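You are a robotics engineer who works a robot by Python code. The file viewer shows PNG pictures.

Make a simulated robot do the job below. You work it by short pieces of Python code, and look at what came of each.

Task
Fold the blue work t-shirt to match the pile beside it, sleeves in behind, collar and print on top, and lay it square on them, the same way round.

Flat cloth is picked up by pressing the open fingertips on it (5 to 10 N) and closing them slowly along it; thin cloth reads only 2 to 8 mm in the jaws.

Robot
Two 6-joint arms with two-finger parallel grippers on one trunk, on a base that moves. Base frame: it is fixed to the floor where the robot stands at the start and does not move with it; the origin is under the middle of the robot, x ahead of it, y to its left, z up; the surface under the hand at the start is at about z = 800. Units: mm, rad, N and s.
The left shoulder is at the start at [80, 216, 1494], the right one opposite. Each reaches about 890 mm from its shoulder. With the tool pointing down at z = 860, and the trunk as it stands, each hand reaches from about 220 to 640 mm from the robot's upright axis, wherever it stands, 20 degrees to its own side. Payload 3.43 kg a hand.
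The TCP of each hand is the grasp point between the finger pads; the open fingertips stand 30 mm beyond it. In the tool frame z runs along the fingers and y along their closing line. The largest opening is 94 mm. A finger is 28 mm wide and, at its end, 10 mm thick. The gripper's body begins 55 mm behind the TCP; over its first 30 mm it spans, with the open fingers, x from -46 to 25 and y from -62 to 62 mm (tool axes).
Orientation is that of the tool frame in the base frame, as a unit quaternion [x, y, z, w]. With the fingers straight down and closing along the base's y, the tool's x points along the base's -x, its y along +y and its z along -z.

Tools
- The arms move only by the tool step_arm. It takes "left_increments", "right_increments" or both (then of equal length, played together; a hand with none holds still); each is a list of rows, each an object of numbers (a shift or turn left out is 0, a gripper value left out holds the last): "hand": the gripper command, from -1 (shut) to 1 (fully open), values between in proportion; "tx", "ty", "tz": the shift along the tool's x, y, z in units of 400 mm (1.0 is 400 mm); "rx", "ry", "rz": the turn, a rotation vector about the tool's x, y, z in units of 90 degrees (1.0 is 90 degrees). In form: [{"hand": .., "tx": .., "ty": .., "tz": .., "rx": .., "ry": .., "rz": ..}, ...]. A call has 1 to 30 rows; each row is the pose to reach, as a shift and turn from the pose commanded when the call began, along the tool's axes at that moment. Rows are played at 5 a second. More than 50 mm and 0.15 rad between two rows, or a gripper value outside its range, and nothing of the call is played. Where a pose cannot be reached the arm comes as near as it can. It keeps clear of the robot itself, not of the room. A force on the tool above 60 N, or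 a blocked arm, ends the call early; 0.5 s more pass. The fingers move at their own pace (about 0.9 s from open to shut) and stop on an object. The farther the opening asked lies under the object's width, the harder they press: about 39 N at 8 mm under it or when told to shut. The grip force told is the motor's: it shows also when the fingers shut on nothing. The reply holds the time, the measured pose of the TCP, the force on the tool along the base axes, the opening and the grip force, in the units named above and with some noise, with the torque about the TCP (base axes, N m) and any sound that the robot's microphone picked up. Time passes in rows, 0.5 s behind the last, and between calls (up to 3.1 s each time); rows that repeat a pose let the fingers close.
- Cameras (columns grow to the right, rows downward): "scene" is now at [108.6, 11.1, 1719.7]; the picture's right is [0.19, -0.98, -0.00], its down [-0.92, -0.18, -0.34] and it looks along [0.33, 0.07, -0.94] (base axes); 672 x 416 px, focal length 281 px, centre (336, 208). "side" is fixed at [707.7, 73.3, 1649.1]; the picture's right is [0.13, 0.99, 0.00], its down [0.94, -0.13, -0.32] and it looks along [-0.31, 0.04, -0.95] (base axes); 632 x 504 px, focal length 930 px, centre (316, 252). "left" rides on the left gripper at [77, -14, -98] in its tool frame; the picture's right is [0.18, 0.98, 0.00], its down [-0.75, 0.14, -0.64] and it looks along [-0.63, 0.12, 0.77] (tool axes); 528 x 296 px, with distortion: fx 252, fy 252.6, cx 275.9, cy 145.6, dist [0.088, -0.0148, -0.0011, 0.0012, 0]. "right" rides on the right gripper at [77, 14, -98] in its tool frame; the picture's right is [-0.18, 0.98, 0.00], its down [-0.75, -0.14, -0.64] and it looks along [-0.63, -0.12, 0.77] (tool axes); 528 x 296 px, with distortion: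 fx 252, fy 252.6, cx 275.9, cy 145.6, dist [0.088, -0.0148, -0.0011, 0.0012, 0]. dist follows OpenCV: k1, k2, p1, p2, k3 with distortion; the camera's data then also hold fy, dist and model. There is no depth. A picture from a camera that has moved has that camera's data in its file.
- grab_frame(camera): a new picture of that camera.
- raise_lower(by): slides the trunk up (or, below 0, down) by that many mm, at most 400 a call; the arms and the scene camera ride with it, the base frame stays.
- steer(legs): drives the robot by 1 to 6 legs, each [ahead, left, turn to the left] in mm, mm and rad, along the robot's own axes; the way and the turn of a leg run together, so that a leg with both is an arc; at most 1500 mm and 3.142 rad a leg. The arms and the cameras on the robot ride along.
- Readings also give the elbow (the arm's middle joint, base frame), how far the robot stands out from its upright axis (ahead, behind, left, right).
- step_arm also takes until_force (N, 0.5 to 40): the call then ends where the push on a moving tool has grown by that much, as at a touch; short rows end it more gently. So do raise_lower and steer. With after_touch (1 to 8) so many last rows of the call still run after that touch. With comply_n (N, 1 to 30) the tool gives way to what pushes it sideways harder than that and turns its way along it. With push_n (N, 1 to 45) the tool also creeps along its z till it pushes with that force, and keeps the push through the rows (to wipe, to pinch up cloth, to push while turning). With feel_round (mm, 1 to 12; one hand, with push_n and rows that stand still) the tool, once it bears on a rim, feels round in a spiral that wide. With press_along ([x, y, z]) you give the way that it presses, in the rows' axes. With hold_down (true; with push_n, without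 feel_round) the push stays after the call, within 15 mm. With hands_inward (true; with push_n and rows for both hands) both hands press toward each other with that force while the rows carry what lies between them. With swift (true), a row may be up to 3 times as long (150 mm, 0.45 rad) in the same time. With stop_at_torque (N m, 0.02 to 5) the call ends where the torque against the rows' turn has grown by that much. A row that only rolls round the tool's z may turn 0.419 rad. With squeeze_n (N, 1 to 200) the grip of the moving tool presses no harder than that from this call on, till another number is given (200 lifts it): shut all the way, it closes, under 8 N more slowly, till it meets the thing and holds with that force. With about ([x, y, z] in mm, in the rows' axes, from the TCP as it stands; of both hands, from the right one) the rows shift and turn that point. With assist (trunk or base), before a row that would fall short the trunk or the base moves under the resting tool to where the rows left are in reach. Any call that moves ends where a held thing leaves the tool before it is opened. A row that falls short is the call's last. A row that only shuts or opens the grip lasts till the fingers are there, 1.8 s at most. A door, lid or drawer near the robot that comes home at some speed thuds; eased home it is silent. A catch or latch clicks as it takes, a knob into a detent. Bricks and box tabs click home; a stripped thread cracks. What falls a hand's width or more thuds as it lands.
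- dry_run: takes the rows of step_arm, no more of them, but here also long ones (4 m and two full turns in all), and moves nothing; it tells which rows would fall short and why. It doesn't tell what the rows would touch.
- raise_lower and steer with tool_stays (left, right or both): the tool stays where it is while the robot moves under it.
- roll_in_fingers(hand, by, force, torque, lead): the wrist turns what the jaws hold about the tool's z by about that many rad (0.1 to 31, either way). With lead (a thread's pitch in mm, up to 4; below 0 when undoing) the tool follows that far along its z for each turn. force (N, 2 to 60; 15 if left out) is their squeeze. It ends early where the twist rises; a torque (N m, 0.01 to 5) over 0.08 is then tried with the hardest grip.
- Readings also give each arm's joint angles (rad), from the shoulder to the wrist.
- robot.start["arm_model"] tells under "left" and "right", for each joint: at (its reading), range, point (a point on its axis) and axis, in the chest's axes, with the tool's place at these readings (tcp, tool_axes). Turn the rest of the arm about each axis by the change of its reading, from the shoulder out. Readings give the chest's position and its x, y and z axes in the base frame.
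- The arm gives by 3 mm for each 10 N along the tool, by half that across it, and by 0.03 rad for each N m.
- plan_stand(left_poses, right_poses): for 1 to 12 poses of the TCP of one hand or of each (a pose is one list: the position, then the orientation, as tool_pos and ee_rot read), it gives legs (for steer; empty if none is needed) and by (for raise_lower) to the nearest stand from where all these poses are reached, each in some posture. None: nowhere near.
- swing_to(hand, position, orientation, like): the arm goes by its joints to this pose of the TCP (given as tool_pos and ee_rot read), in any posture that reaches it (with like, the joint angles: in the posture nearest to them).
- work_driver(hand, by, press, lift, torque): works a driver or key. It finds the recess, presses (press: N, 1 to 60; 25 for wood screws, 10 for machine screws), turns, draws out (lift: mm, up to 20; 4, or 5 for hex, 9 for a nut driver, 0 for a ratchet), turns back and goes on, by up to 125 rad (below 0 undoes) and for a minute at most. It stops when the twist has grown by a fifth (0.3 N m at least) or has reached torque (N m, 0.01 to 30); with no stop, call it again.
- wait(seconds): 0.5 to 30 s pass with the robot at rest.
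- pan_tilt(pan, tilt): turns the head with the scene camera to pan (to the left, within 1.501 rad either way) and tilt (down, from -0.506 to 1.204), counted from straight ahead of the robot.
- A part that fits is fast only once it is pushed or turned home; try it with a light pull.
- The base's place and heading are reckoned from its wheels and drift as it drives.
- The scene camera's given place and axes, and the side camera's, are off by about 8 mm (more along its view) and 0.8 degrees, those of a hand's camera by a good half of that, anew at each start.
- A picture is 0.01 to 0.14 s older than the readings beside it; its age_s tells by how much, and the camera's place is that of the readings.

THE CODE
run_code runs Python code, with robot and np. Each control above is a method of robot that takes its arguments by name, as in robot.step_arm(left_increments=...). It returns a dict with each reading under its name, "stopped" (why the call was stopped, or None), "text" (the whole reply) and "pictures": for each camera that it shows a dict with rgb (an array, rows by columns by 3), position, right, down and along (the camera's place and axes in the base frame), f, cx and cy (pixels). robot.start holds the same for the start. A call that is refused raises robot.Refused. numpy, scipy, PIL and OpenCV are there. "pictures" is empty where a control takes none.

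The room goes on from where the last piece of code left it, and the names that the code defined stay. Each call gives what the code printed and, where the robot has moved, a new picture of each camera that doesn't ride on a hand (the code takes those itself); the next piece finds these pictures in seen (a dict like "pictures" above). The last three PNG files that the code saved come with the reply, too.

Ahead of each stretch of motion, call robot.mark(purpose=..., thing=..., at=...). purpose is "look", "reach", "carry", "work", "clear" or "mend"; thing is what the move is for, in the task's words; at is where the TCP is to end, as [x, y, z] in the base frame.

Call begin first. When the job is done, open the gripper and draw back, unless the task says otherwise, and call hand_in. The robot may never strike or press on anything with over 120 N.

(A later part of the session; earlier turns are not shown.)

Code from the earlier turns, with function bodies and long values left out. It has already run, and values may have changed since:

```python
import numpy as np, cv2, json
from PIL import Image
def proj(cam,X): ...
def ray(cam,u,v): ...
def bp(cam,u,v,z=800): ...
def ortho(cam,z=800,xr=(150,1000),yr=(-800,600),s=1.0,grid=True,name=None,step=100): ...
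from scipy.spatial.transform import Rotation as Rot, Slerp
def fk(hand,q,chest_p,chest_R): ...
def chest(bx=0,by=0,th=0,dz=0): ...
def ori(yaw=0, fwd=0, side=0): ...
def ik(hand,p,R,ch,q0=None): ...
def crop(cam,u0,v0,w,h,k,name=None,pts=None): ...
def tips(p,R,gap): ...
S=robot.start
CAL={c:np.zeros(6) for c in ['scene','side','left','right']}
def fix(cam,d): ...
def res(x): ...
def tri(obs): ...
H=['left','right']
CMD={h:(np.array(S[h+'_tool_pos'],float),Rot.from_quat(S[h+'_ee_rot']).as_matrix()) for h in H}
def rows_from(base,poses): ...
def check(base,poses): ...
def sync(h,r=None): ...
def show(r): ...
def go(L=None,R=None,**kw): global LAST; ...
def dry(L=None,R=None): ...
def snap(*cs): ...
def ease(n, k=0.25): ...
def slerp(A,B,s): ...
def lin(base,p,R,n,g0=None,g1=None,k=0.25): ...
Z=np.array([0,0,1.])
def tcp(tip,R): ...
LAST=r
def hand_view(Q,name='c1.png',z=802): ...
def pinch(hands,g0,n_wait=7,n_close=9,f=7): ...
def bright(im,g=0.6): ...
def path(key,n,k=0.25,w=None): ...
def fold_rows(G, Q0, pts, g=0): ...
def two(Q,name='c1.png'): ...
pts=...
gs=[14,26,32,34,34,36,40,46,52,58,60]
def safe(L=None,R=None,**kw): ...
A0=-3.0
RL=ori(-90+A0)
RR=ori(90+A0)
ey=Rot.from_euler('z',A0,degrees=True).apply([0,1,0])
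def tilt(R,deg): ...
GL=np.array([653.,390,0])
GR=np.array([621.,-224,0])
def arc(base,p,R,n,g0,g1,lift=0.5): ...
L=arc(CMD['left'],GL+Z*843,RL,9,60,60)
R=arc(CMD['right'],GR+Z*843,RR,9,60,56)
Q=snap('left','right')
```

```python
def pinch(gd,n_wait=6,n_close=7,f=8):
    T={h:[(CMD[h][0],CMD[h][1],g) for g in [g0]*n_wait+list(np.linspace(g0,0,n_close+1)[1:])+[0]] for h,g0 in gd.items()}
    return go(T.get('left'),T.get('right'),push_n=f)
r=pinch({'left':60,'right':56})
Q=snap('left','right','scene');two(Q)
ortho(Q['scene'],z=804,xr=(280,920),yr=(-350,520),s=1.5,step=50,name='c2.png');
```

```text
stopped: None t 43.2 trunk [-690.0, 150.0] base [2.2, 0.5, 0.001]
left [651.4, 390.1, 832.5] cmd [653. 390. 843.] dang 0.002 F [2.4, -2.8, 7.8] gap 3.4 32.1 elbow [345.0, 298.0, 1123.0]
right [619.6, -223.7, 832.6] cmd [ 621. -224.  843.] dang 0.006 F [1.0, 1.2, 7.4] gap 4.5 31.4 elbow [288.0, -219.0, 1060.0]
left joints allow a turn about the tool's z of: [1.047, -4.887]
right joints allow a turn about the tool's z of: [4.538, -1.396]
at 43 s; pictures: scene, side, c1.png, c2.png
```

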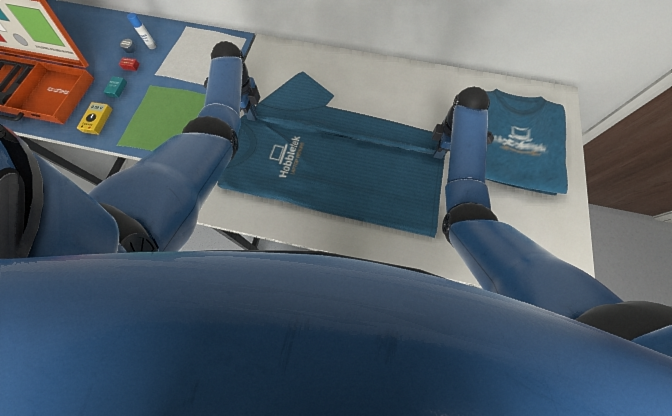

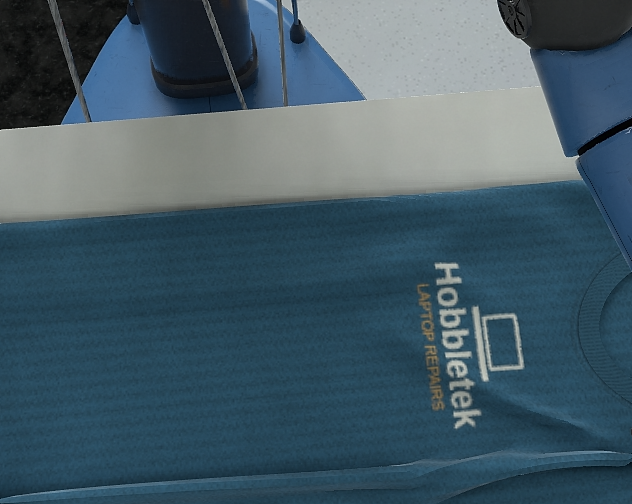

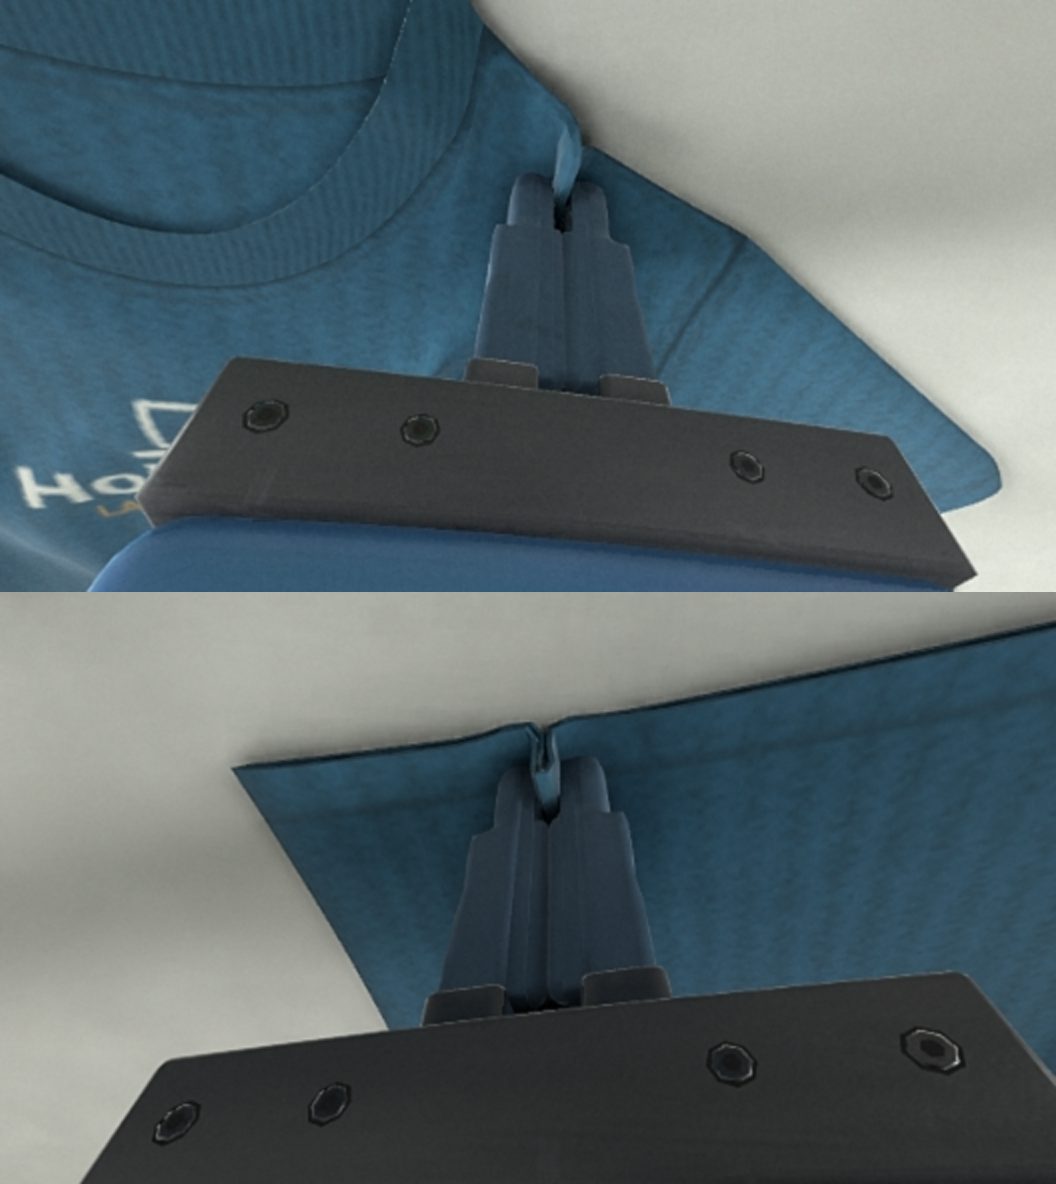

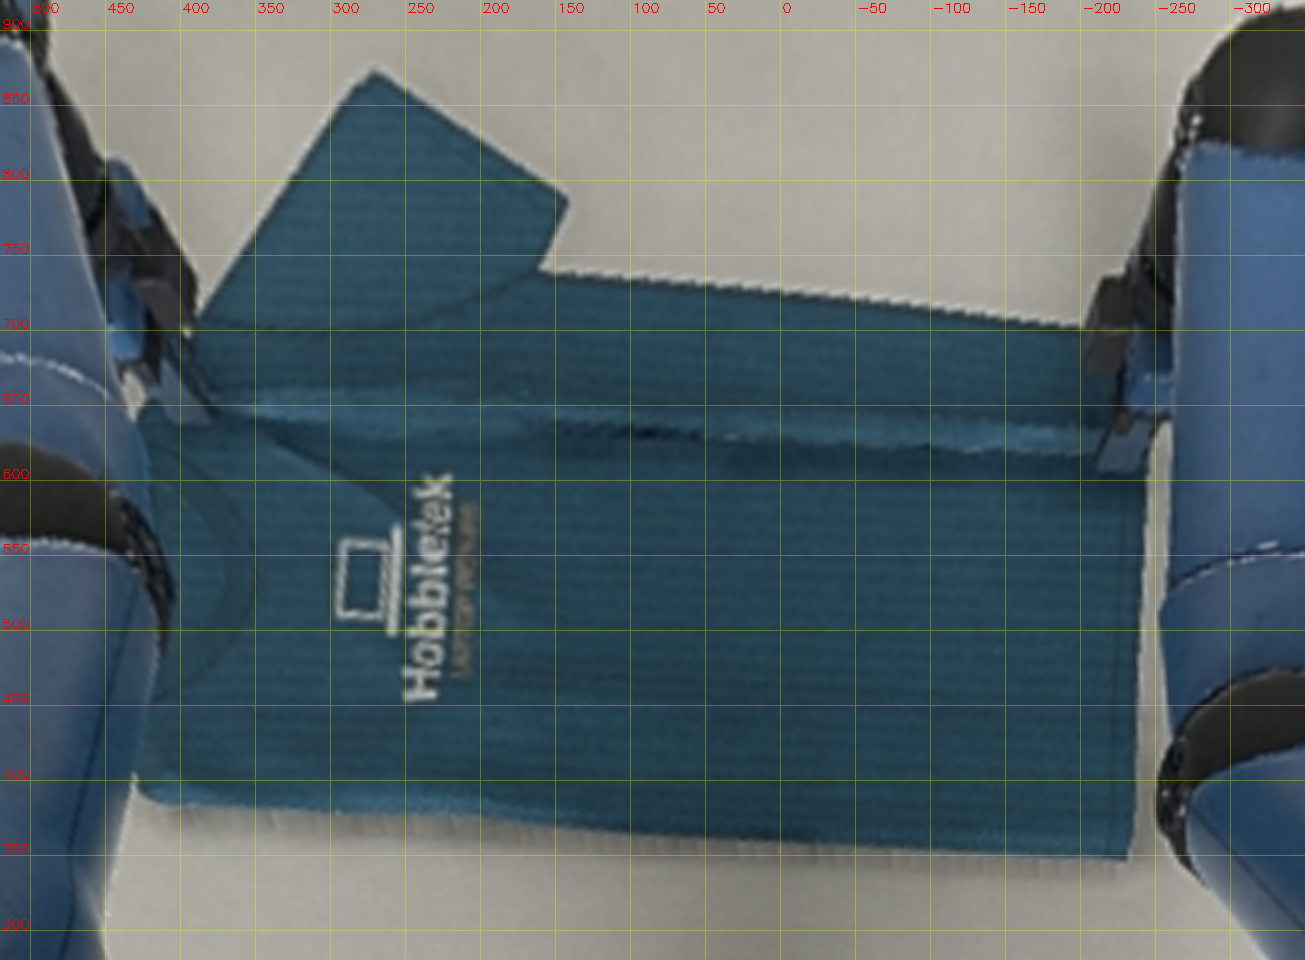

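```python
for h,G in zip(H,(GL,GR)): CMD[h]=(G+Z*831.5,CMD[h][1])
robot.mark(purpose='work',thing='blue work t-shirt, fold far side and sleeve under',at=[653,390,845])
key=[(0,0,0,0, 0,0,0,0),(-6,16,0,1, -6,16,0,-1),(-45,62,8,3, -40,56,7,-3),(-130,150,22,2, -112,130,19,-2),(-228,242,36,2, -192,207,30,-2)]
pts=path(key,18,w=[1,1,0,0,0,0,0,0])
L=fold_rows(GL,RL,pts[:,:4]);R=fold_rows(GR,RR,pts[:,4:])
r=safe(L,R)
Q=snap('left','right','scene');two(Q)
```

```text
[(np.float64(24.7), 0.066), (np.float64(21.1), 0.058)]
every row is in reach
stopped: None t 47.7 trunk [-690.0, 150.0] base [2.2, 0.5, 0.001]
left [406.5, 404.5, 1067.7] cmd [ 407.81  404.85 1069.27] dang 0.008 F [-0.2, -2.7, 2.6] gap 3.4 31.6 elbow [121.0, 258.0, 1000.0]
right [412.2, -214.5, 1032.4] cmd [ 414.18 -215.16 1035.98] dang 0.004 F [3.8, 2.0, -0.5] gap 4.3 31.7 elbow [60.0, -216.0, 995.0]
left joints allow a turn about the tool's z of: [0.873, -5.061]
right joints allow a turn about the tool's z of: [4.363, -1.396]
at 48 s; pictures: scene, side, c1.png
```

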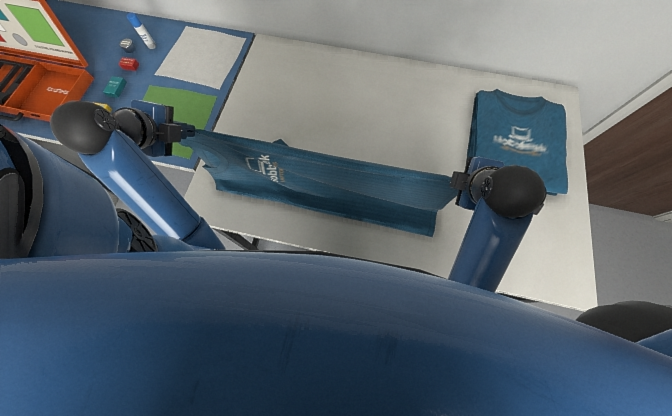

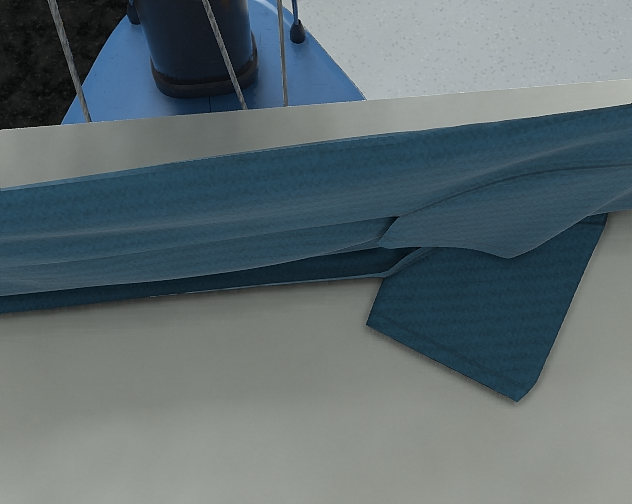

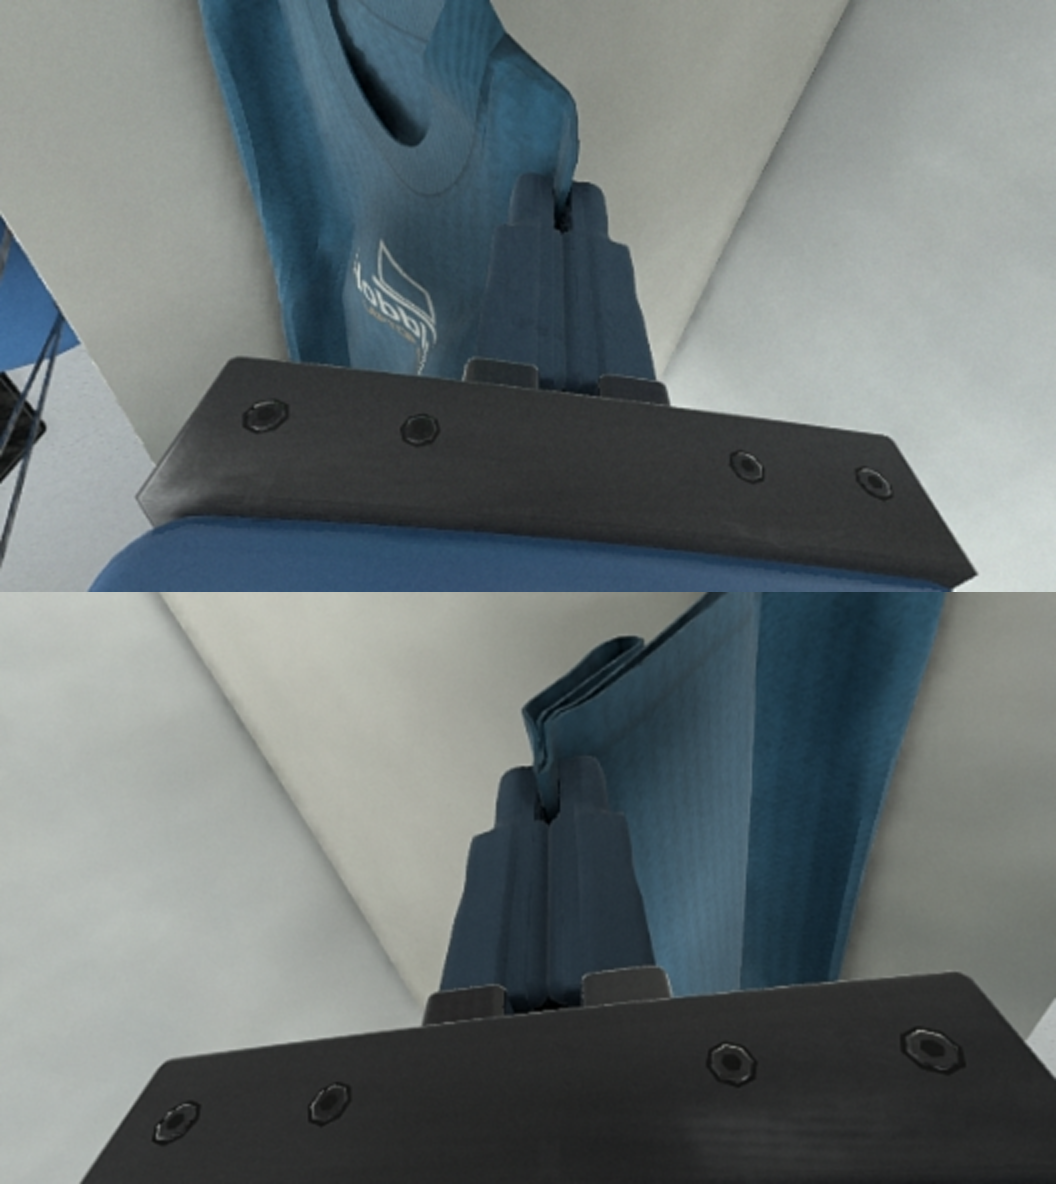

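```python
Q=snap('side','scene')
Image.fromarray(bright(crop(Q['side'],340,90,292,330,4),0.6)).save('c1.png')
Image.fromarray(bright(crop(Q['scene'],170,110,180,110,8),0.6)).save('c2.png')
for uv in [(511,257),(379,245),(398,218)]:
    print([bp(Q['side'],*uv,z) for z in (805,830,860,900)])
print(bp(Q['side'],518,402,803))
```

```text
[array([448.84, 302.6 , 805.  ]), array([456.44, 295.88, 830.  ]), array([465.56, 287.81, 860.  ]), array([477.72, 277.05, 900.  ])]
[array([419.72, 177.35, 805.  ]), array([428.17, 174.29, 830.  ]), array([438.31, 170.62, 860.  ]), array([451.84, 165.72, 900.  ])]
[array([394.33, 200.28, 805.  ]), array([403.52, 196.55, 830.  ]), array([414.56, 192.08, 860.  ]), array([429.27, 186.11, 900.  ])]
[588.   281.15 803.  ]
at 48 s; pictures: c1.png, c2.png
```

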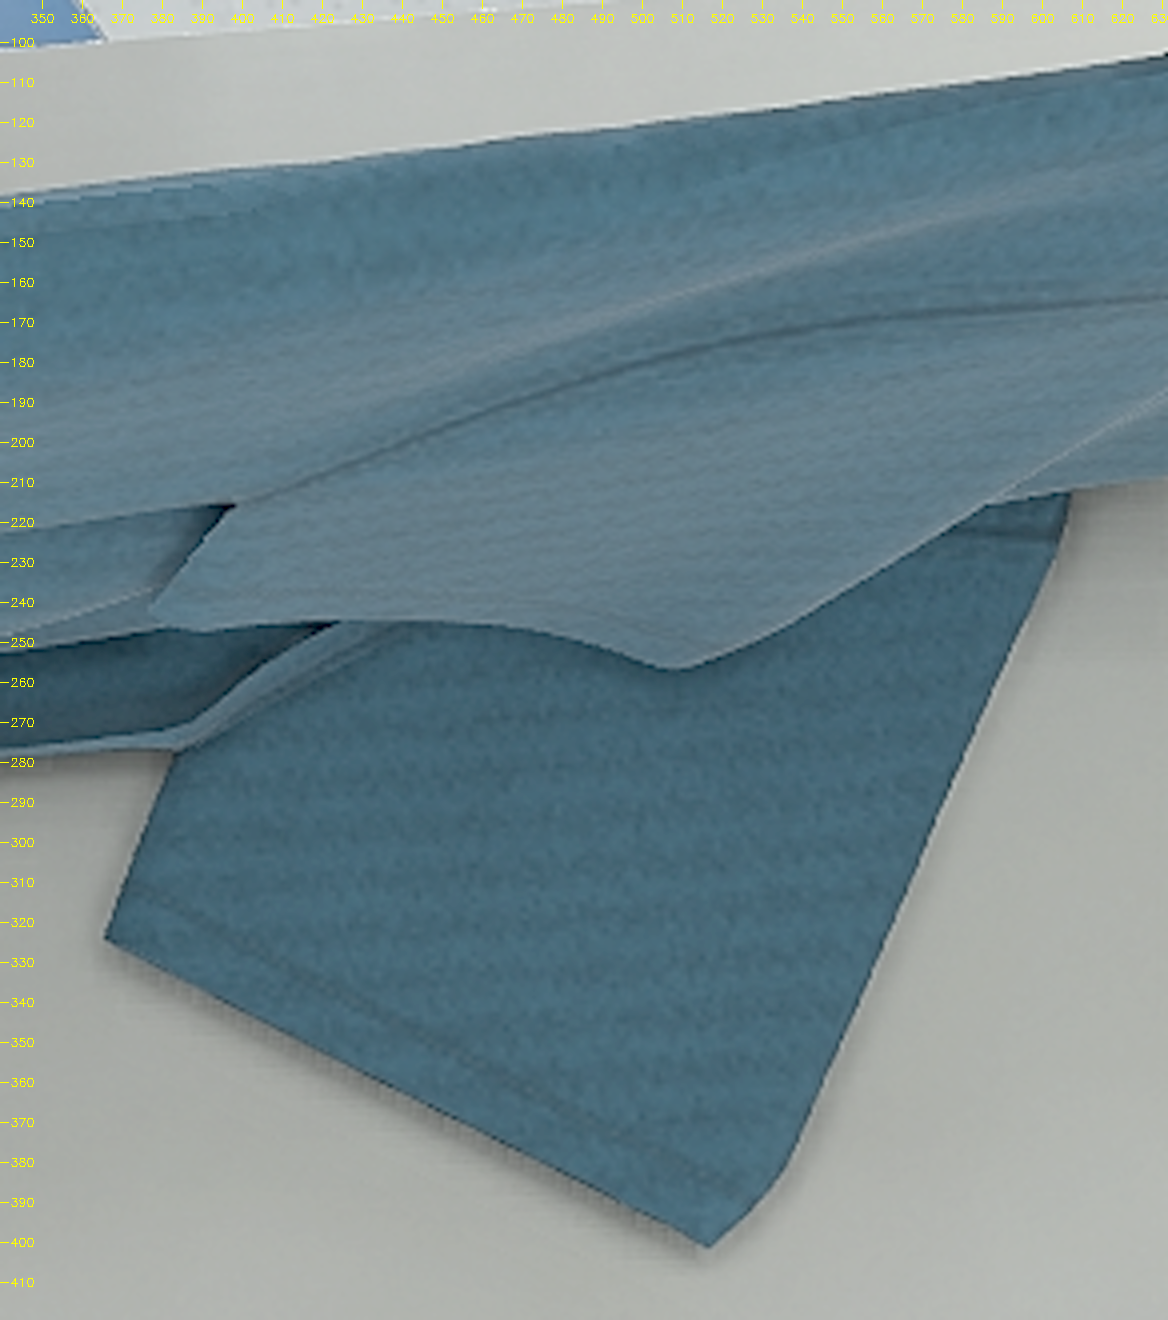

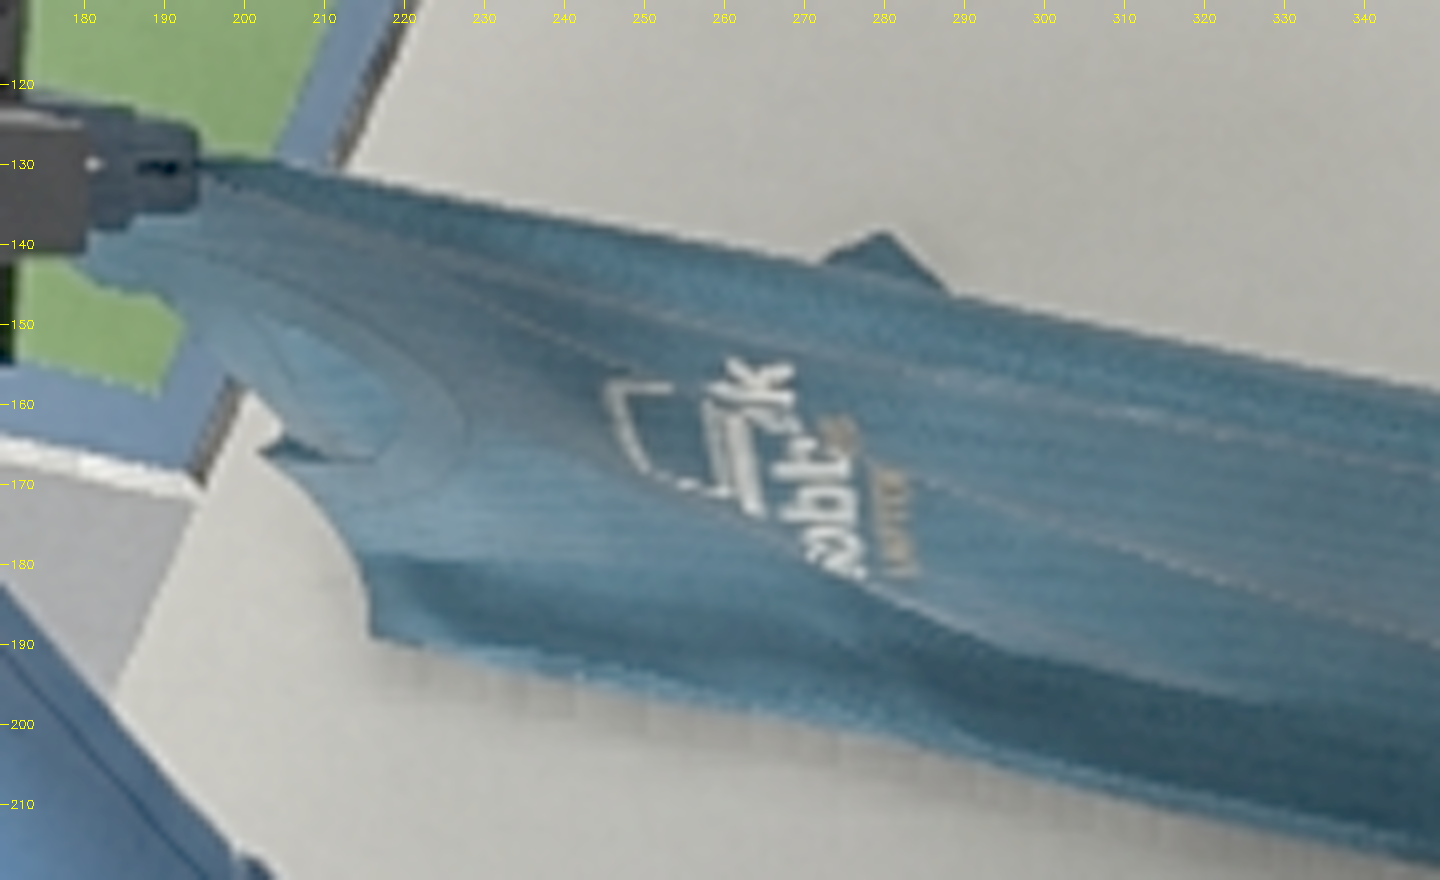

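```python
key=[(-228,242,36,2, -192,207,30,-2),(-226,254,36,2, -187,210,30,-2),(-200,238,33,2, -168,195,27,-2),(-145,165,24,2, -128,146,20,-2),(-85,98,13,3, -82,95,12,-3),(-35,47,5,3, -35,47,5,-3),(2,10,0,2, 2,12,0,-2)]
pts=path(key,22,k=0.25,w=[1,1,0,0,0,0,0,0])
L=fold_rows(GL,RL,pts[:,:4]);R=fold_rows(GR,RR,pts[:,4:])
r=safe(L,R)
Q=snap('left','right','scene','side');two(Q)
ortho(Q['scene'],z=806,xr=(280,780),yr=(-350,520),s=1.8,step=50,name='c2.png');
```

```text
[(np.float64(20.3), 0.043), (np.float64(19.7), 0.034)]
every row is in reach
stopped: None t 54.0 trunk [-690.0, 150.0] base [2.2, 0.5, 0.001]
left [653.5, 391.9, 841.2] cmd [655.1  391.89 843.  ] dang 0.004 F [0.2, -2.6, 3.3] gap 3.4 31.6 elbow [342.0, 298.0, 1119.0]
right [621.1, -225.8, 841.4] cmd [ 622.89 -226.1   845.  ] dang 0.003 F [0.1, 3.8, 0.1] gap 4.3 31.5 elbow [288.0, -220.0, 1060.0]
left joints allow a turn about the tool's z of: [1.047, -4.887]
right joints allow a turn about the tool's z of: [4.538, -1.396]
at 54 s; pictures: scene, side, c1.png, c2.png
```

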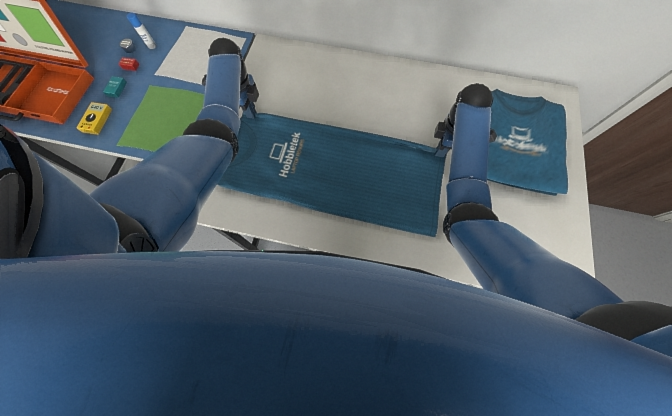

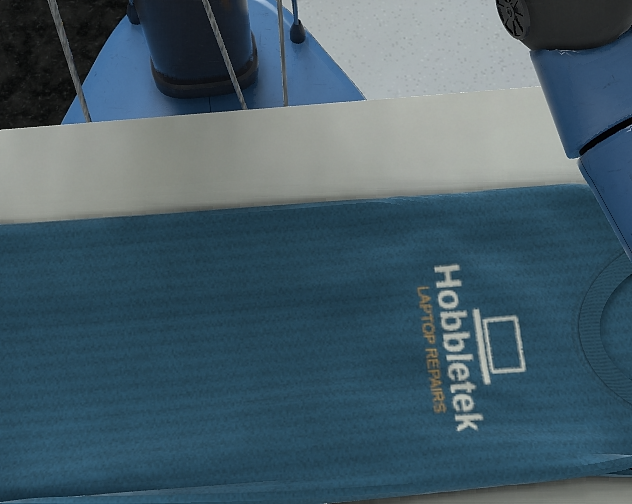

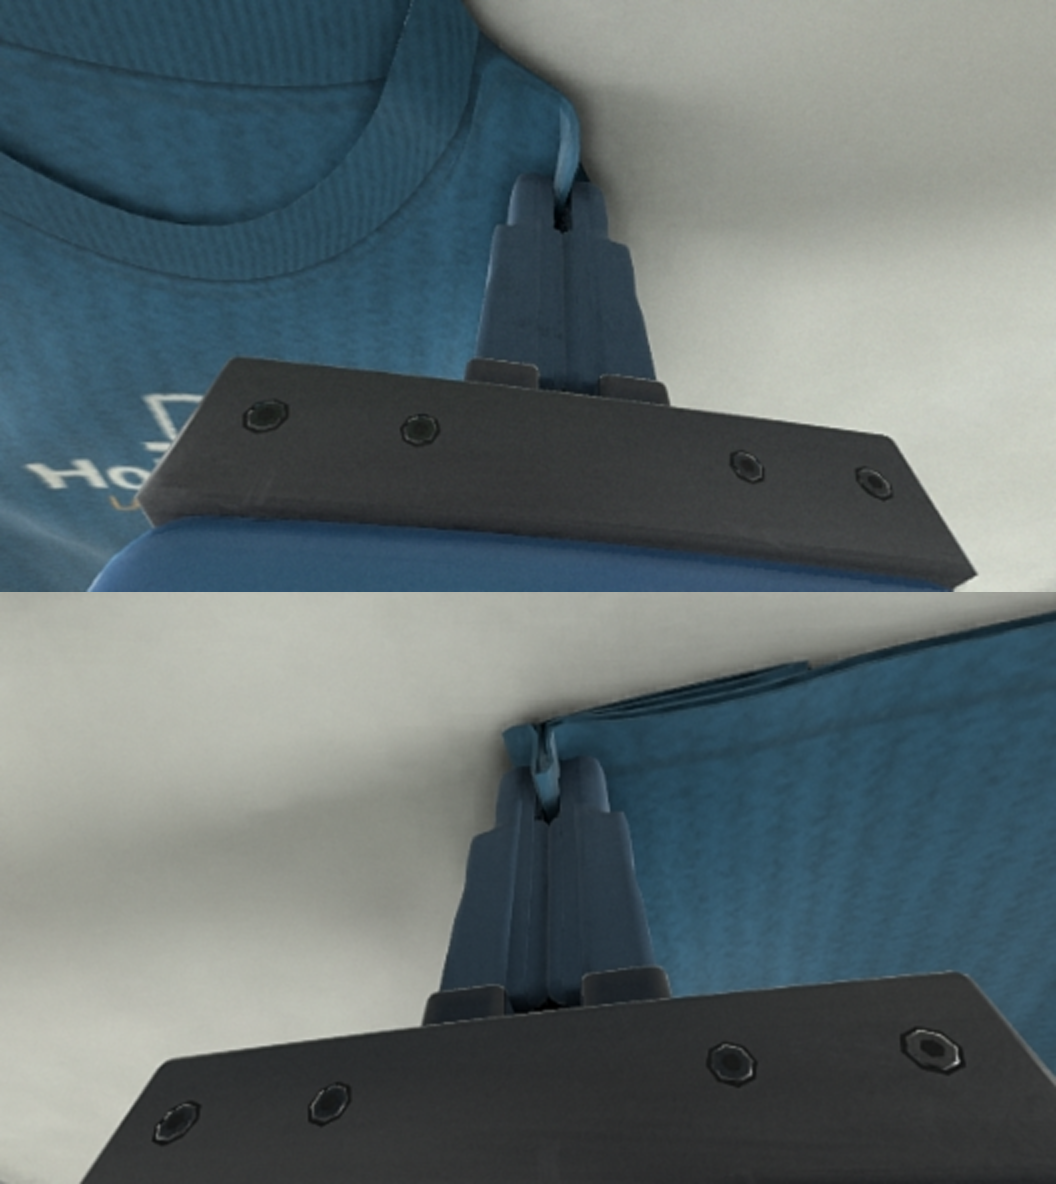

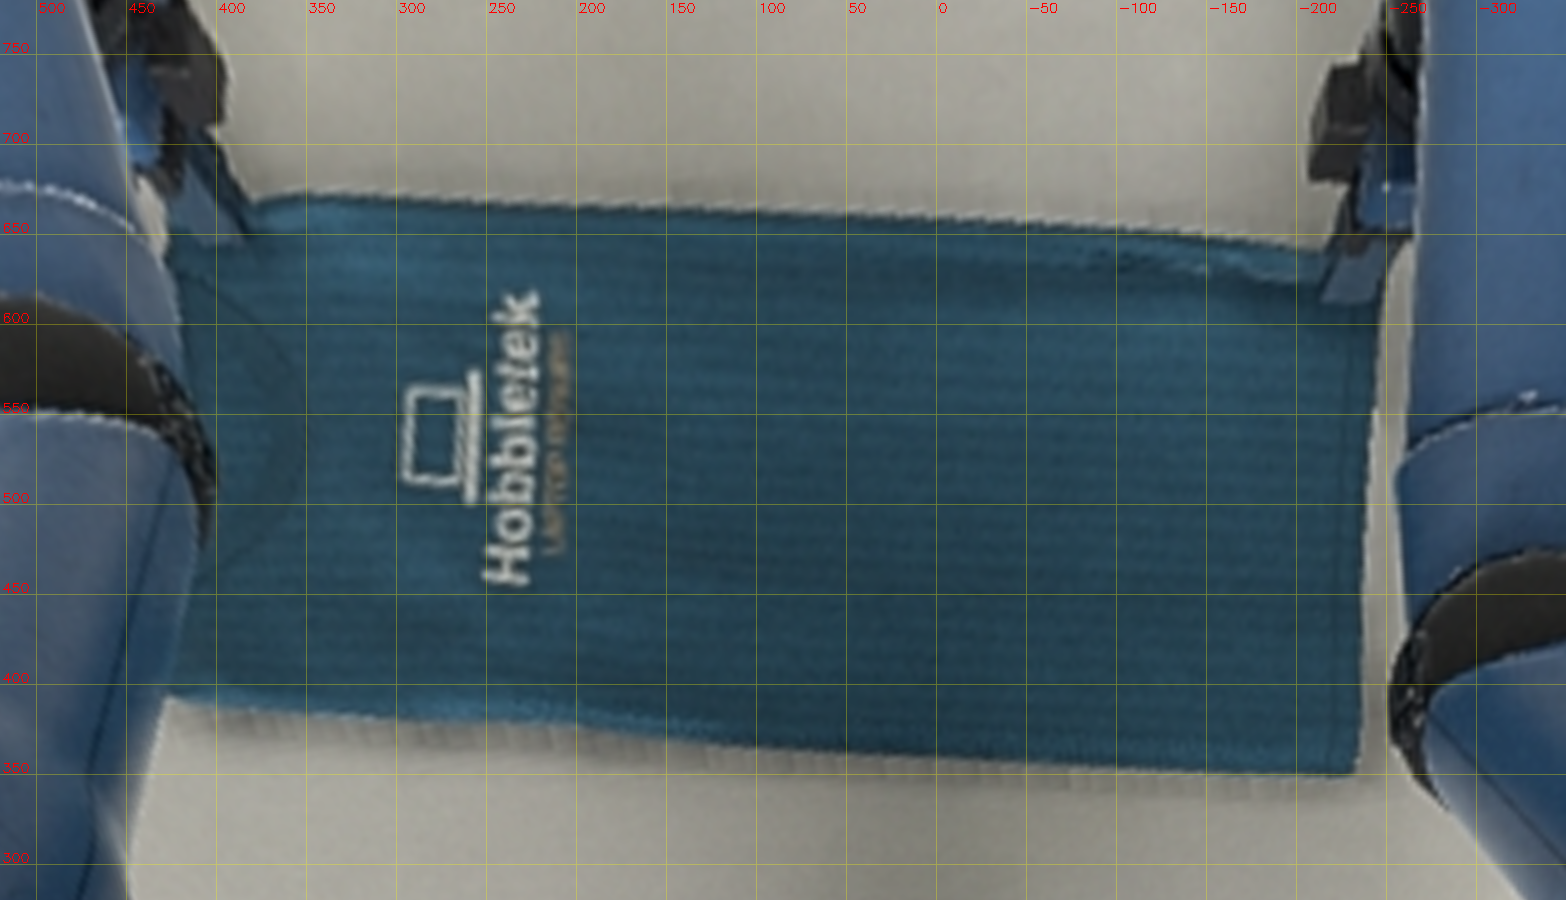

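```python
import os
print(os.listdir('.'))
Q=snap('side','scene')
Image.fromarray(bright(crop(Q['side'],0,0,400,140,4),0.6)).save('c1.png')
Image.fromarray(bright(crop(Q['scene'],170,190,502,150,3),0.6)).save('c2.png')
for uv in [(62,123),(365,100),(205,97),(150,70),(258,60),(297,35),(45,0),(88,122),(210,0),(247,108),(280,0),(285,105)]:
    print(uv,[bp(Q['side'],*uv,z) for z in (0,150,300,600)])
print(LAST['stands out'])
```

```text
['now.json', '.link', 'o_scene.png', '.new', 'pile.png', '.mark', 'c2.png', 'scene.png', '.shown', 'printed.txt', 'c1.png', 'c3.png', 'left.png', 'pics', 'o_side.png', 'side.png', 'right.png', 'o_hands.png']
(62, 123) [array([-188.07, -306.65,    0.  ]), array([-107.03, -272.37,  150.  ]), array([ -25.99, -238.09,  300.  ]), array([ 136.09, -169.53,  600.  ])]
(365, 100) [array([-159.92,  295.81,    0.  ]), array([-81.42, 275.65, 150.  ]), array([ -2.93, 255.49, 300.  ]), array([154.06, 215.17, 600.  ])]
(205, 97) [array([-208.51,  -20.7 ,    0.  ]), array([-125.62,  -12.26,  150.  ]), array([-42.74,  -3.82, 300.  ]), array([123.03,  13.06, 600.  ])]
(150, 70) [array([-284.04, -125.07,    0.  ]), array([-194.33, -107.2 ,  150.  ]), array([-104.62,  -89.33,  300.  ]), array([ 74.8 , -53.58, 600.  ])]
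(258, 60) [array([-278.36,   93.97,    0.  ]), array([-189.17,   92.04,  150.  ]), array([-99.97,  90.12, 300.  ]), array([ 78.43,  86.28, 600.  ])]
(297, 35) [array([-325.9 ,  179.89,    0.  ]), array([-232.41,  170.21,  150.  ]), array([-138.91,  160.52,  300.  ]), array([ 48.07, 141.15, 600.  ])]
(45, 0) [array([-477.19, -328.69,    0.  ]), array([-370.02, -292.42,  150.  ]), array([-262.86, -256.15,  300.  ]), array([ -48.53, -183.6 ,  600.  ])]
(88, 122) [array([-183.53, -255.57,    0.  ]), array([-102.9 , -225.91,  150.  ]), array([ -22.27, -196.24,  300.  ]), array([ 138.98, -136.91,  600.  ])]
(210, 0) [array([-432.52,   11.09,   -0.  ]), array([-329.39,   16.66,  150.  ]), array([-226.26,   22.23,  300.  ]), array([-20.01,  33.36, 600.  ])]
(247, 108) [array([-173.07,   59.91,    0.  ]), array([-93.39,  61.06, 150.  ]), array([-13.7 ,  62.22, 300.  ]), array([145.66,  64.53, 600.  ])]
(280, 0) [array([-413.54,  155.43,    0.  ]), array([-312.13,  147.96,  150.  ]), array([-210.71,  140.48,  300.  ]), array([ -7.89, 125.53, 600.  ])]
(285, 105) [array([-169.78,  135.8 ,    0.  ]), array([-90.4, 130.1, 150. ]), array([-11.01, 124.39, 300.  ]), array([147.76, 112.99, 600.  ])]
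[700.0, 330.0, 500.0, 330.0]
at 54 s; pictures: c1.png, c2.png
```

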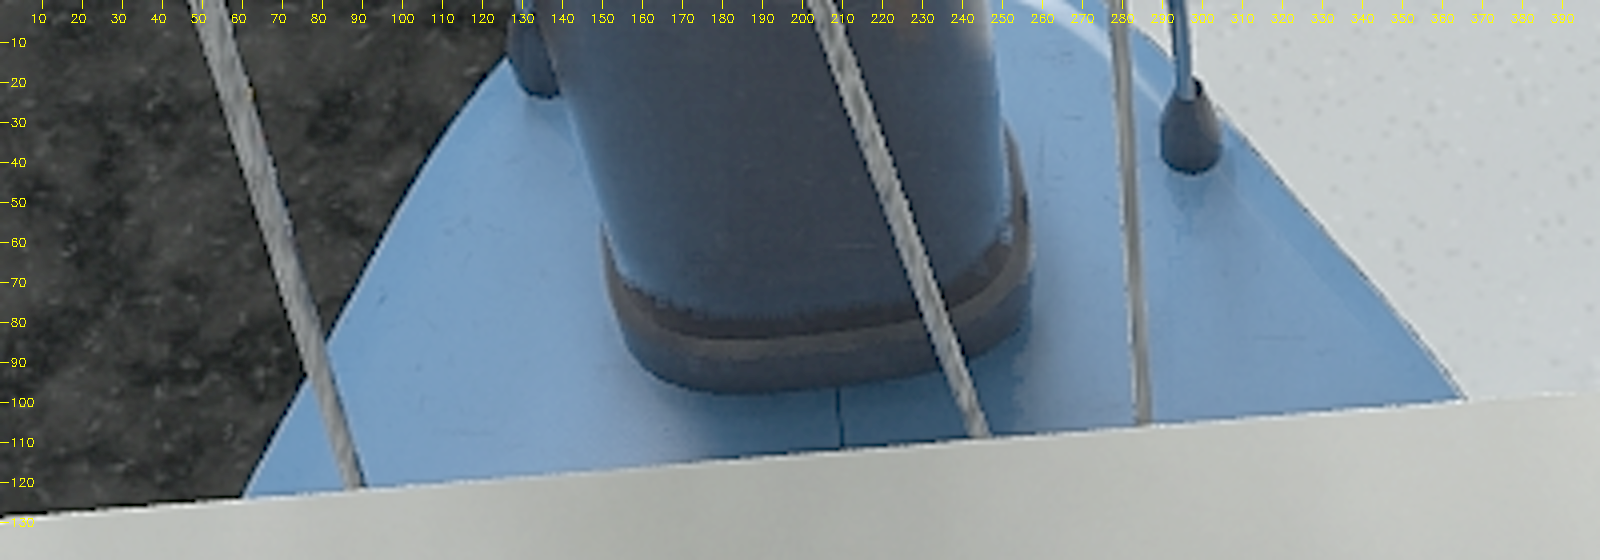

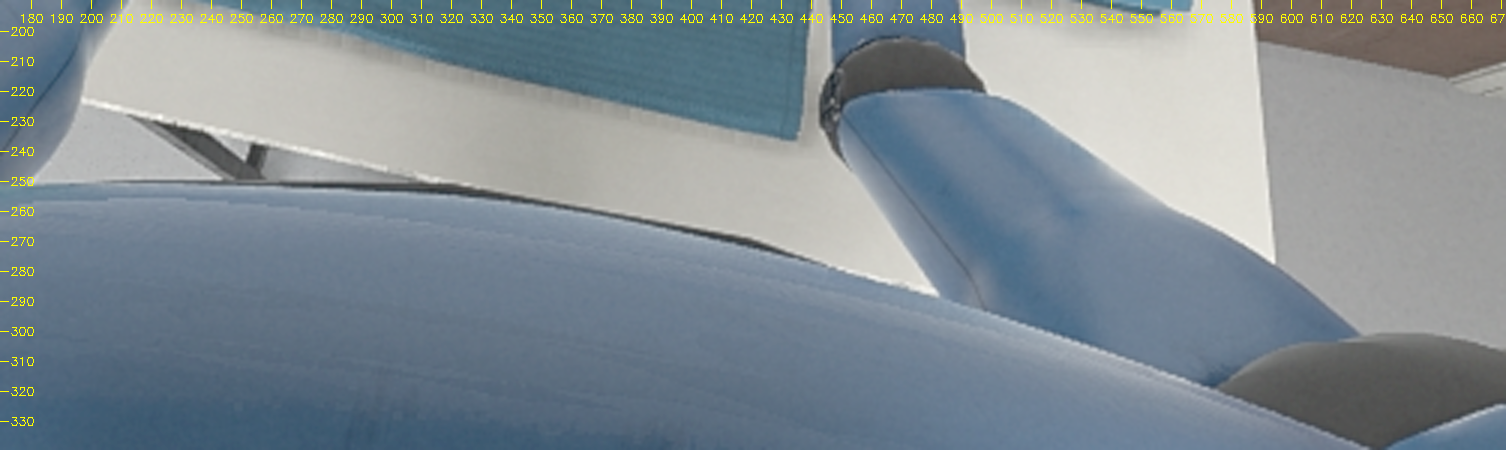

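```python
fs=sorted(os.listdir('pics'));print(len(fs),fs)
```

```text
164 ['000_left.json', '000_left.png', '000_right.json', '000_right.png', '000_scene.json', '000_scene.png', '000_side.json', '000_side.png', '001_scene.json', '001_scene.png', '001_side.json', '001_side.png', '002_scene.json', '002_scene.png', '003_side.json', '003_side.png', '004_left.json', '004_left.png', '005_right.json', '005_right.png', '007_scene.json', '007_scene.png', '007_side.json', '007_side.png', '015_scene.json', '015_scene.png', '015_side.json', '015_side.png', '019_scene.json', '019_scene.png', '019_side.json', '019_side.png', '020_scene.json', '020_scene.png', '022_left.json', '022_left.png', '023_right.json', '023_right.png', '024_scene.json', '024_scene.png', '024_side.json', '024_side.png', '026_left.json', '026_left.png', '027_right.json', '027_right.png', '028_scene.json', '028_scene.png', '028_side.json', '028_side.png', '029_left.json', '029_left.png', '030_right.json', '030_right.png', '031_side.json', '031_side.png', '032_scene.json', '032_scene.png', '034_left.json', '034_left.png', '035_right.json', '035_right.png', '036_scene.json', '036_scene.png', '036_side.json', '036_side.png', '038_left.json', '038_left.png', '039_right.json', '039_right.png', '040_scene.json', '040_scene.png', '040_side.json', '040_side.png', '041_scene.json', '041_scene.png', '042_left.json', '042_left.png', '044_scene.json', '044_scene.png', '044_side.json', '044_side.png', '047_left.json', '047_left.png', '048_right.json', '048_right.png', '049_scene.json', '049_scene.png', '050_scene.json', '050_scene.png', '050_side.json', '050_side.png', '051_left.json', '051_left.png', '052_right.json', '052_right.png', '053_side.json', '053_side.png', '054_scene.json', '054_scene.png', '057_left.json', '057_left.png',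 '058_right.json', '058_right.png', '059_scene.json', '059_scene.png', '060_side.json', '060_side.png', '061_scene.json', '061_scene.png', '061_side.json', '061_side.png', '088_scene.json', '088_scene.png', '088_side.json', '088_side.png', '091_left.json', '091_left.png', '092_right.json', '092_right.png', '093_scene.json', '093_scene.png', '093_side.json', '093_side.png', '095_left.json', '095_left.png', '096_right.json', '096_right.png', '097_scene.json', '097_scene.png', '098_scene.json', '098_scene.png', '098_side.json', '098_side.png', '101_left.json', '101_left.png', '102_right.json', '102_right.png', '103_scene.json', '103_scene.png', '104_scene.json', '104_scene.png', '104_side.json', '104_side.png', '105_side.json', '105_side.png', '106_scene.json', '106_scene.png', '109_left.json', '109_left.png', '110_right.json', '110_right.png', '111_scene.json', '111_scene.png', '112_side.json', '112_side.png', '113_scene.json', '113_scene.png', '113_side.json', '113_side.png', '114_side.json', '114_side.png', '115_scene.json', '115_scene.png']
at 54 s; pictures: none, as the robot has not moved
```

```python
print(open('pics/047_left.json').read())
def load(n):
    j=json.load(open(f'pics/{n}.json')); c={k:(np.array(v) if isinstance(v,list) else v) for k,v in j.items()}
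    c['rgb']=np.array(Image.open(f'pics/{n}.png').convert('RGB')); return c
ims=[bright(crop(load(n),u,70,110,226,4),0.6) for n,u in [('047_left',0),('057_left',0),('101_left',0),('048_right',418)]]
Image.fromarray(np.hstack(ims)).save('c1.png')
```

```text
{"position": [318.8, 493.3, 925.2], "right": [0.9036, 0.1512, 0.401], "down": [-0.1617, -0.7463, 0.6457], "along": [0.3968, -0.6483, -0.6499], "f": 252.0, "cx": 275.9, "cy": 145.6, "fy": 252.6, "dist": [0.088, -0.0148, -0.0011, 0.0012, 0], "model": "radial", "age_s": 0.051}
at 54 s; pictures: c1.png
```

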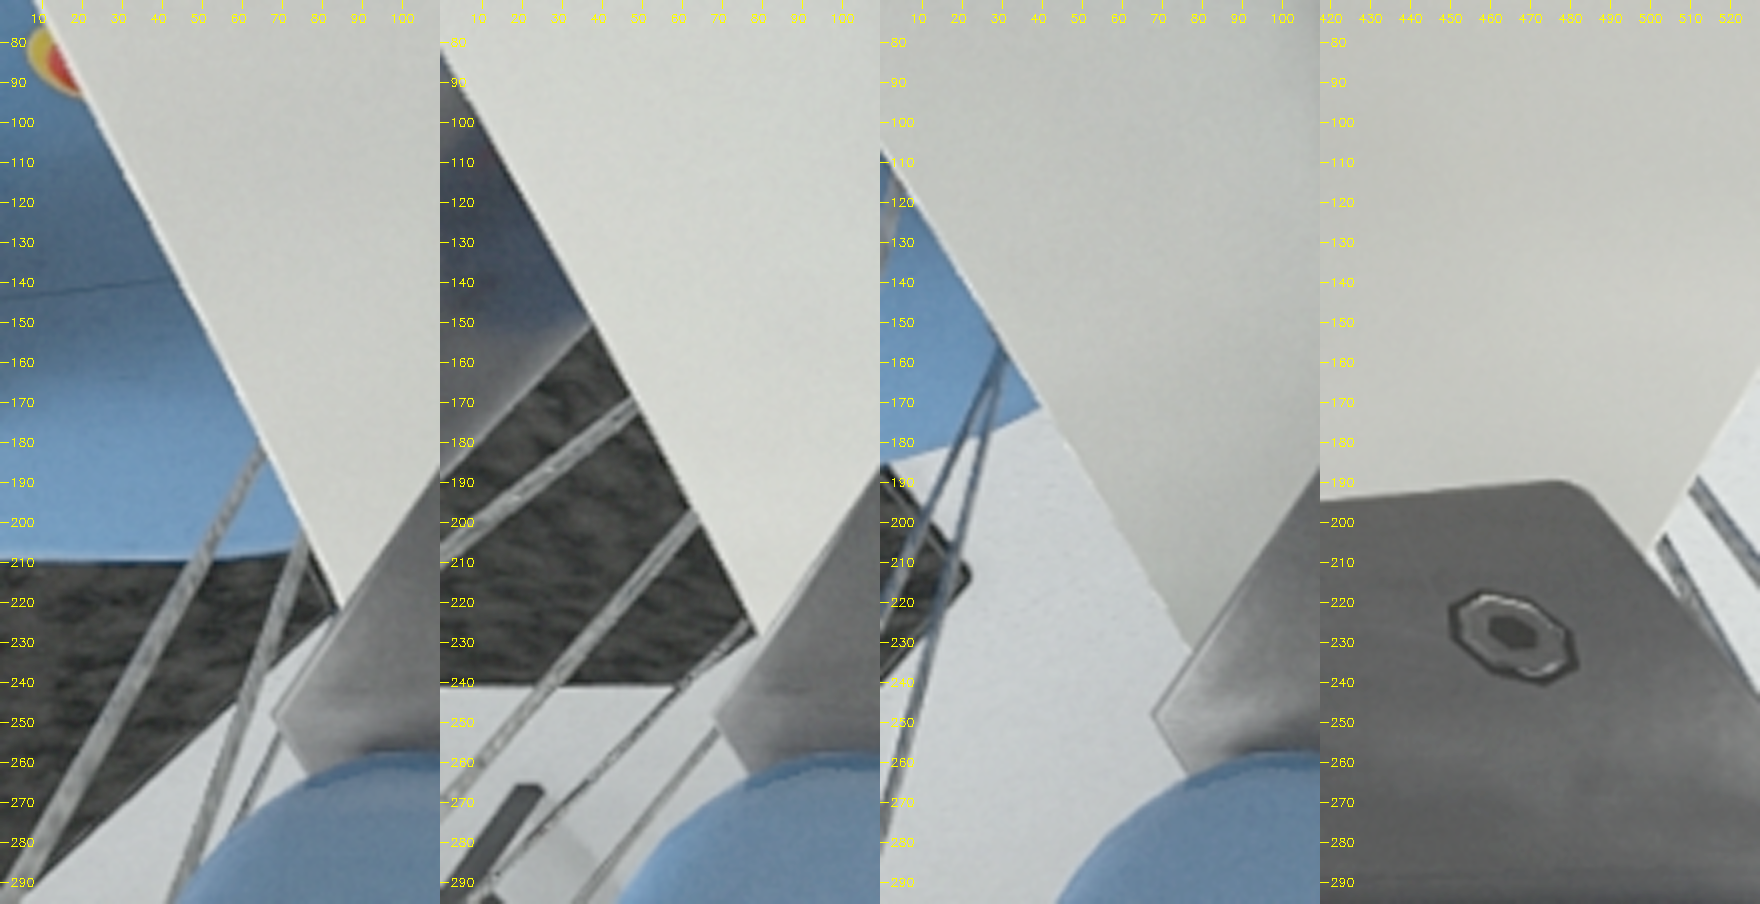

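```python
def plane(cam,a,b):
    n=np.cross(ray(cam,*a),ray(cam,*b));n/=np.linalg.norm(n);return n,n@cam['position']
sd=Q['side'];l1=fix(load('047_left'),CAL['left']);l2=fix(load('057_left'),CAL['left']);l3=fix(load('101_left'),CAL['left']);r1=fix(load('048_right'),CAL['right'])
SL={'L1':((52,0),(88,122)),'L2':((205,0),(245,108)),'L3':((279,0),(285,105))}
O={'47A':(l1,(65,183),(2,290)),'47B':(l1,(76,205),(45,290)),'47C':(l1,(70,255),(59,278)),'57A':(l2,(49,170),(0,208)),'57B':(l2,(64,198),(0,268)),'57C':(l2,(78,227),(10,290)),'57D':(l2,(69,253),(34,295)),'48A':(r1,(511,190),(527,212)),'48B':(r1,(503,205),(527,245))}
for s_,ab in SL.items():
    n1,d1=plane(sd,*ab)
    for k,(c,a,b) in O.items():
        n2,d2=plane(c,a,b)
        print(s_,k,[np.r_[np.linalg.solve(np.array([n1[:2],n2[:2]]),[d1-n1[2]*z,d2-n2[2]*z]),z].round() for z in (300,600,900)])
```

```text
L1 47A [array([  36., -185.,  300.]), array([ -31., -171.,  600.]), array([ -97., -158.,  900.])]
L1 47B [array([  93., -173.,  300.]), array([  59., -153.,  600.]), array([  25., -133.,  900.])]
L1 47C [array([ 147., -162.,  300.]), array([  71., -151.,  600.]), array([  -4., -139.,  900.])]
L1 57A [array([-122., -216.,  300.]), array([-177., -201.,  600.]), array([-232., -185.,  900.])]
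L1 57B [array([  -3., -192.,  300.]), array([ -22., -169.,  600.]), array([ -41., -146.,  900.])]
L1 57C [array([ 183., -155.,  300.]), array([  78., -149.,  600.]), array([ -27., -144.,  900.])]
L1 57D [array([ 159., -160.,  300.]), array([ 108., -143.,  600.]), array([  57., -127.,  900.])]
L1 48A [array([ 360., -119.,  300.]), array([ 272., -110.,  600.]), array([ 184., -101.,  900.])]
L1 48B [array([ 350., -121.,  300.]), array([ 274., -110.,  600.]), array([198., -98., 900.])]
L2 47A [array([226., 110., 300.]), array([116.,  56., 600.]), array([  6.,   2., 900.])]
L2 47B [array([227., 110., 300.]), array([162.,  66., 600.]), array([ 98.,  21., 900.])]
L2 47C [array([296., 125., 300.]), array([186.,  71., 600.]), array([ 77.,  17., 900.])]
L2 57A [array([219., 108., 300.]), array([ 86.,  49., 600.]), array([-48., -10., 900.])]
L2 57B [array([239., 113., 300.]), array([165.,  66., 600.]), array([ 91.,  20., 900.])]
L2 57C [array([435., 154., 300.]), array([272.,  89., 600.]), array([109.,  24., 900.])]
L2 57D [array([360., 138., 300.]), array([263.,  87., 600.]), array([166.,  36., 900.])]
L2 48A [array([214., 107., 300.]), array([159.,  65., 600.]), array([104.,  22., 900.])]
L2 48B [array([223., 109., 300.]), array([176.,  69., 600.]), array([129.,  28., 900.])]
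L3 47A [array([224., 107., 300.]), array([152., 113., 600.]), array([ 81., 118., 900.])]
L3 47B [array([225., 107., 300.]), array([183., 110., 600.]), array([141., 113., 900.])]
L3 47C [array([284., 103., 300.]), array([206., 109., 600.]), array([127., 114., 900.])]
L3 57A [array([219., 108., 300.]), array([152., 113., 600.]), array([ 86., 117., 900.])]
L3 57B [array([235., 107., 300.]), array([199., 109., 600.]), array([164., 112., 900.])]
L3 57C [array([387.,  96., 300.]), array([284., 103., 600.]), array([180., 111., 900.])]
L3 57D [array([334., 100., 300.]), array([275., 104., 600.]), array([215., 108., 900.])]
L3 48A [array([213., 108., 300.]), array([127., 115., 600.]), array([ 40., 121., 900.])]
L3 48B [array([224., 107., 300.]), array([152., 113., 600.]), array([ 80., 118., 900.])]
at 54 s; pictures: none, as the robot has not moved
```

```python
c=fix(load('059_scene'),CAL['scene']);c2=fix(load('044_scene'),CAL['scene'])
Image.fromarray(bright(crop(c2,160,195,140,70,10),0.6)).save('c1.png')
for uv in [(215,229),(230,233),(246,248),(257,239),(253,247)]:
    print(uv,[bp(c2,*uv,z) for z in (0,60,150,400,700)])
print('corners',bp(c2,176,217,800),bp(c2,596,310,800),bp(c2,578,88,800),bp(c2,255,34,800))
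print(S['stands out'])
```

```text
(215, 229) [array([413.29, 778.59,   0.  ]), array([401.76, 749.42,  60.  ]), array([384.47, 705.66, 150.  ]), array([336.45, 584.12, 400.  ]), array([278.83, 438.28, 700.  ])]
(230, 233) [array([406.06, 685.49,   0.  ]), array([394.81, 659.86,  60.  ]), array([377.93, 621.4 , 150.  ]), array([331.05, 514.59, 400.  ]), array([274.8 , 386.41, 700.  ])]
(246, 248) [array([338.18, 569.25,   0.  ]), array([329.51, 548.03,  60.  ]), array([316.5 , 516.19, 150.  ]), array([280.36, 427.76, 400.  ]), array([236.99, 321.64, 700.  ])]
(257, 239) [array([400.02, 522.1 ,   0.  ]), array([389.  , 502.67,  60.  ]), array([372.47, 473.52, 150.  ]), array([326.55, 392.54, 400.  ]), array([271.44, 295.37, 700.  ])]
(253, 247) [array([350.93, 531.74,   0.  ]), array([341.77, 511.94,  60.  ]), array([328.04, 482.24, 150.  ]), array([289.88, 399.74, 400.  ]), array([244.09, 300.74, 700.  ])]
corners [273.71 513.14 800.  ] [ 230.03 -660.94  800.  ] [ 977.21 -692.12  800.  ] [1020.05  488.23  800.  ]
[600.0, 330.0, 390.0, 300.0]
at 54 s; pictures: c1.png
```

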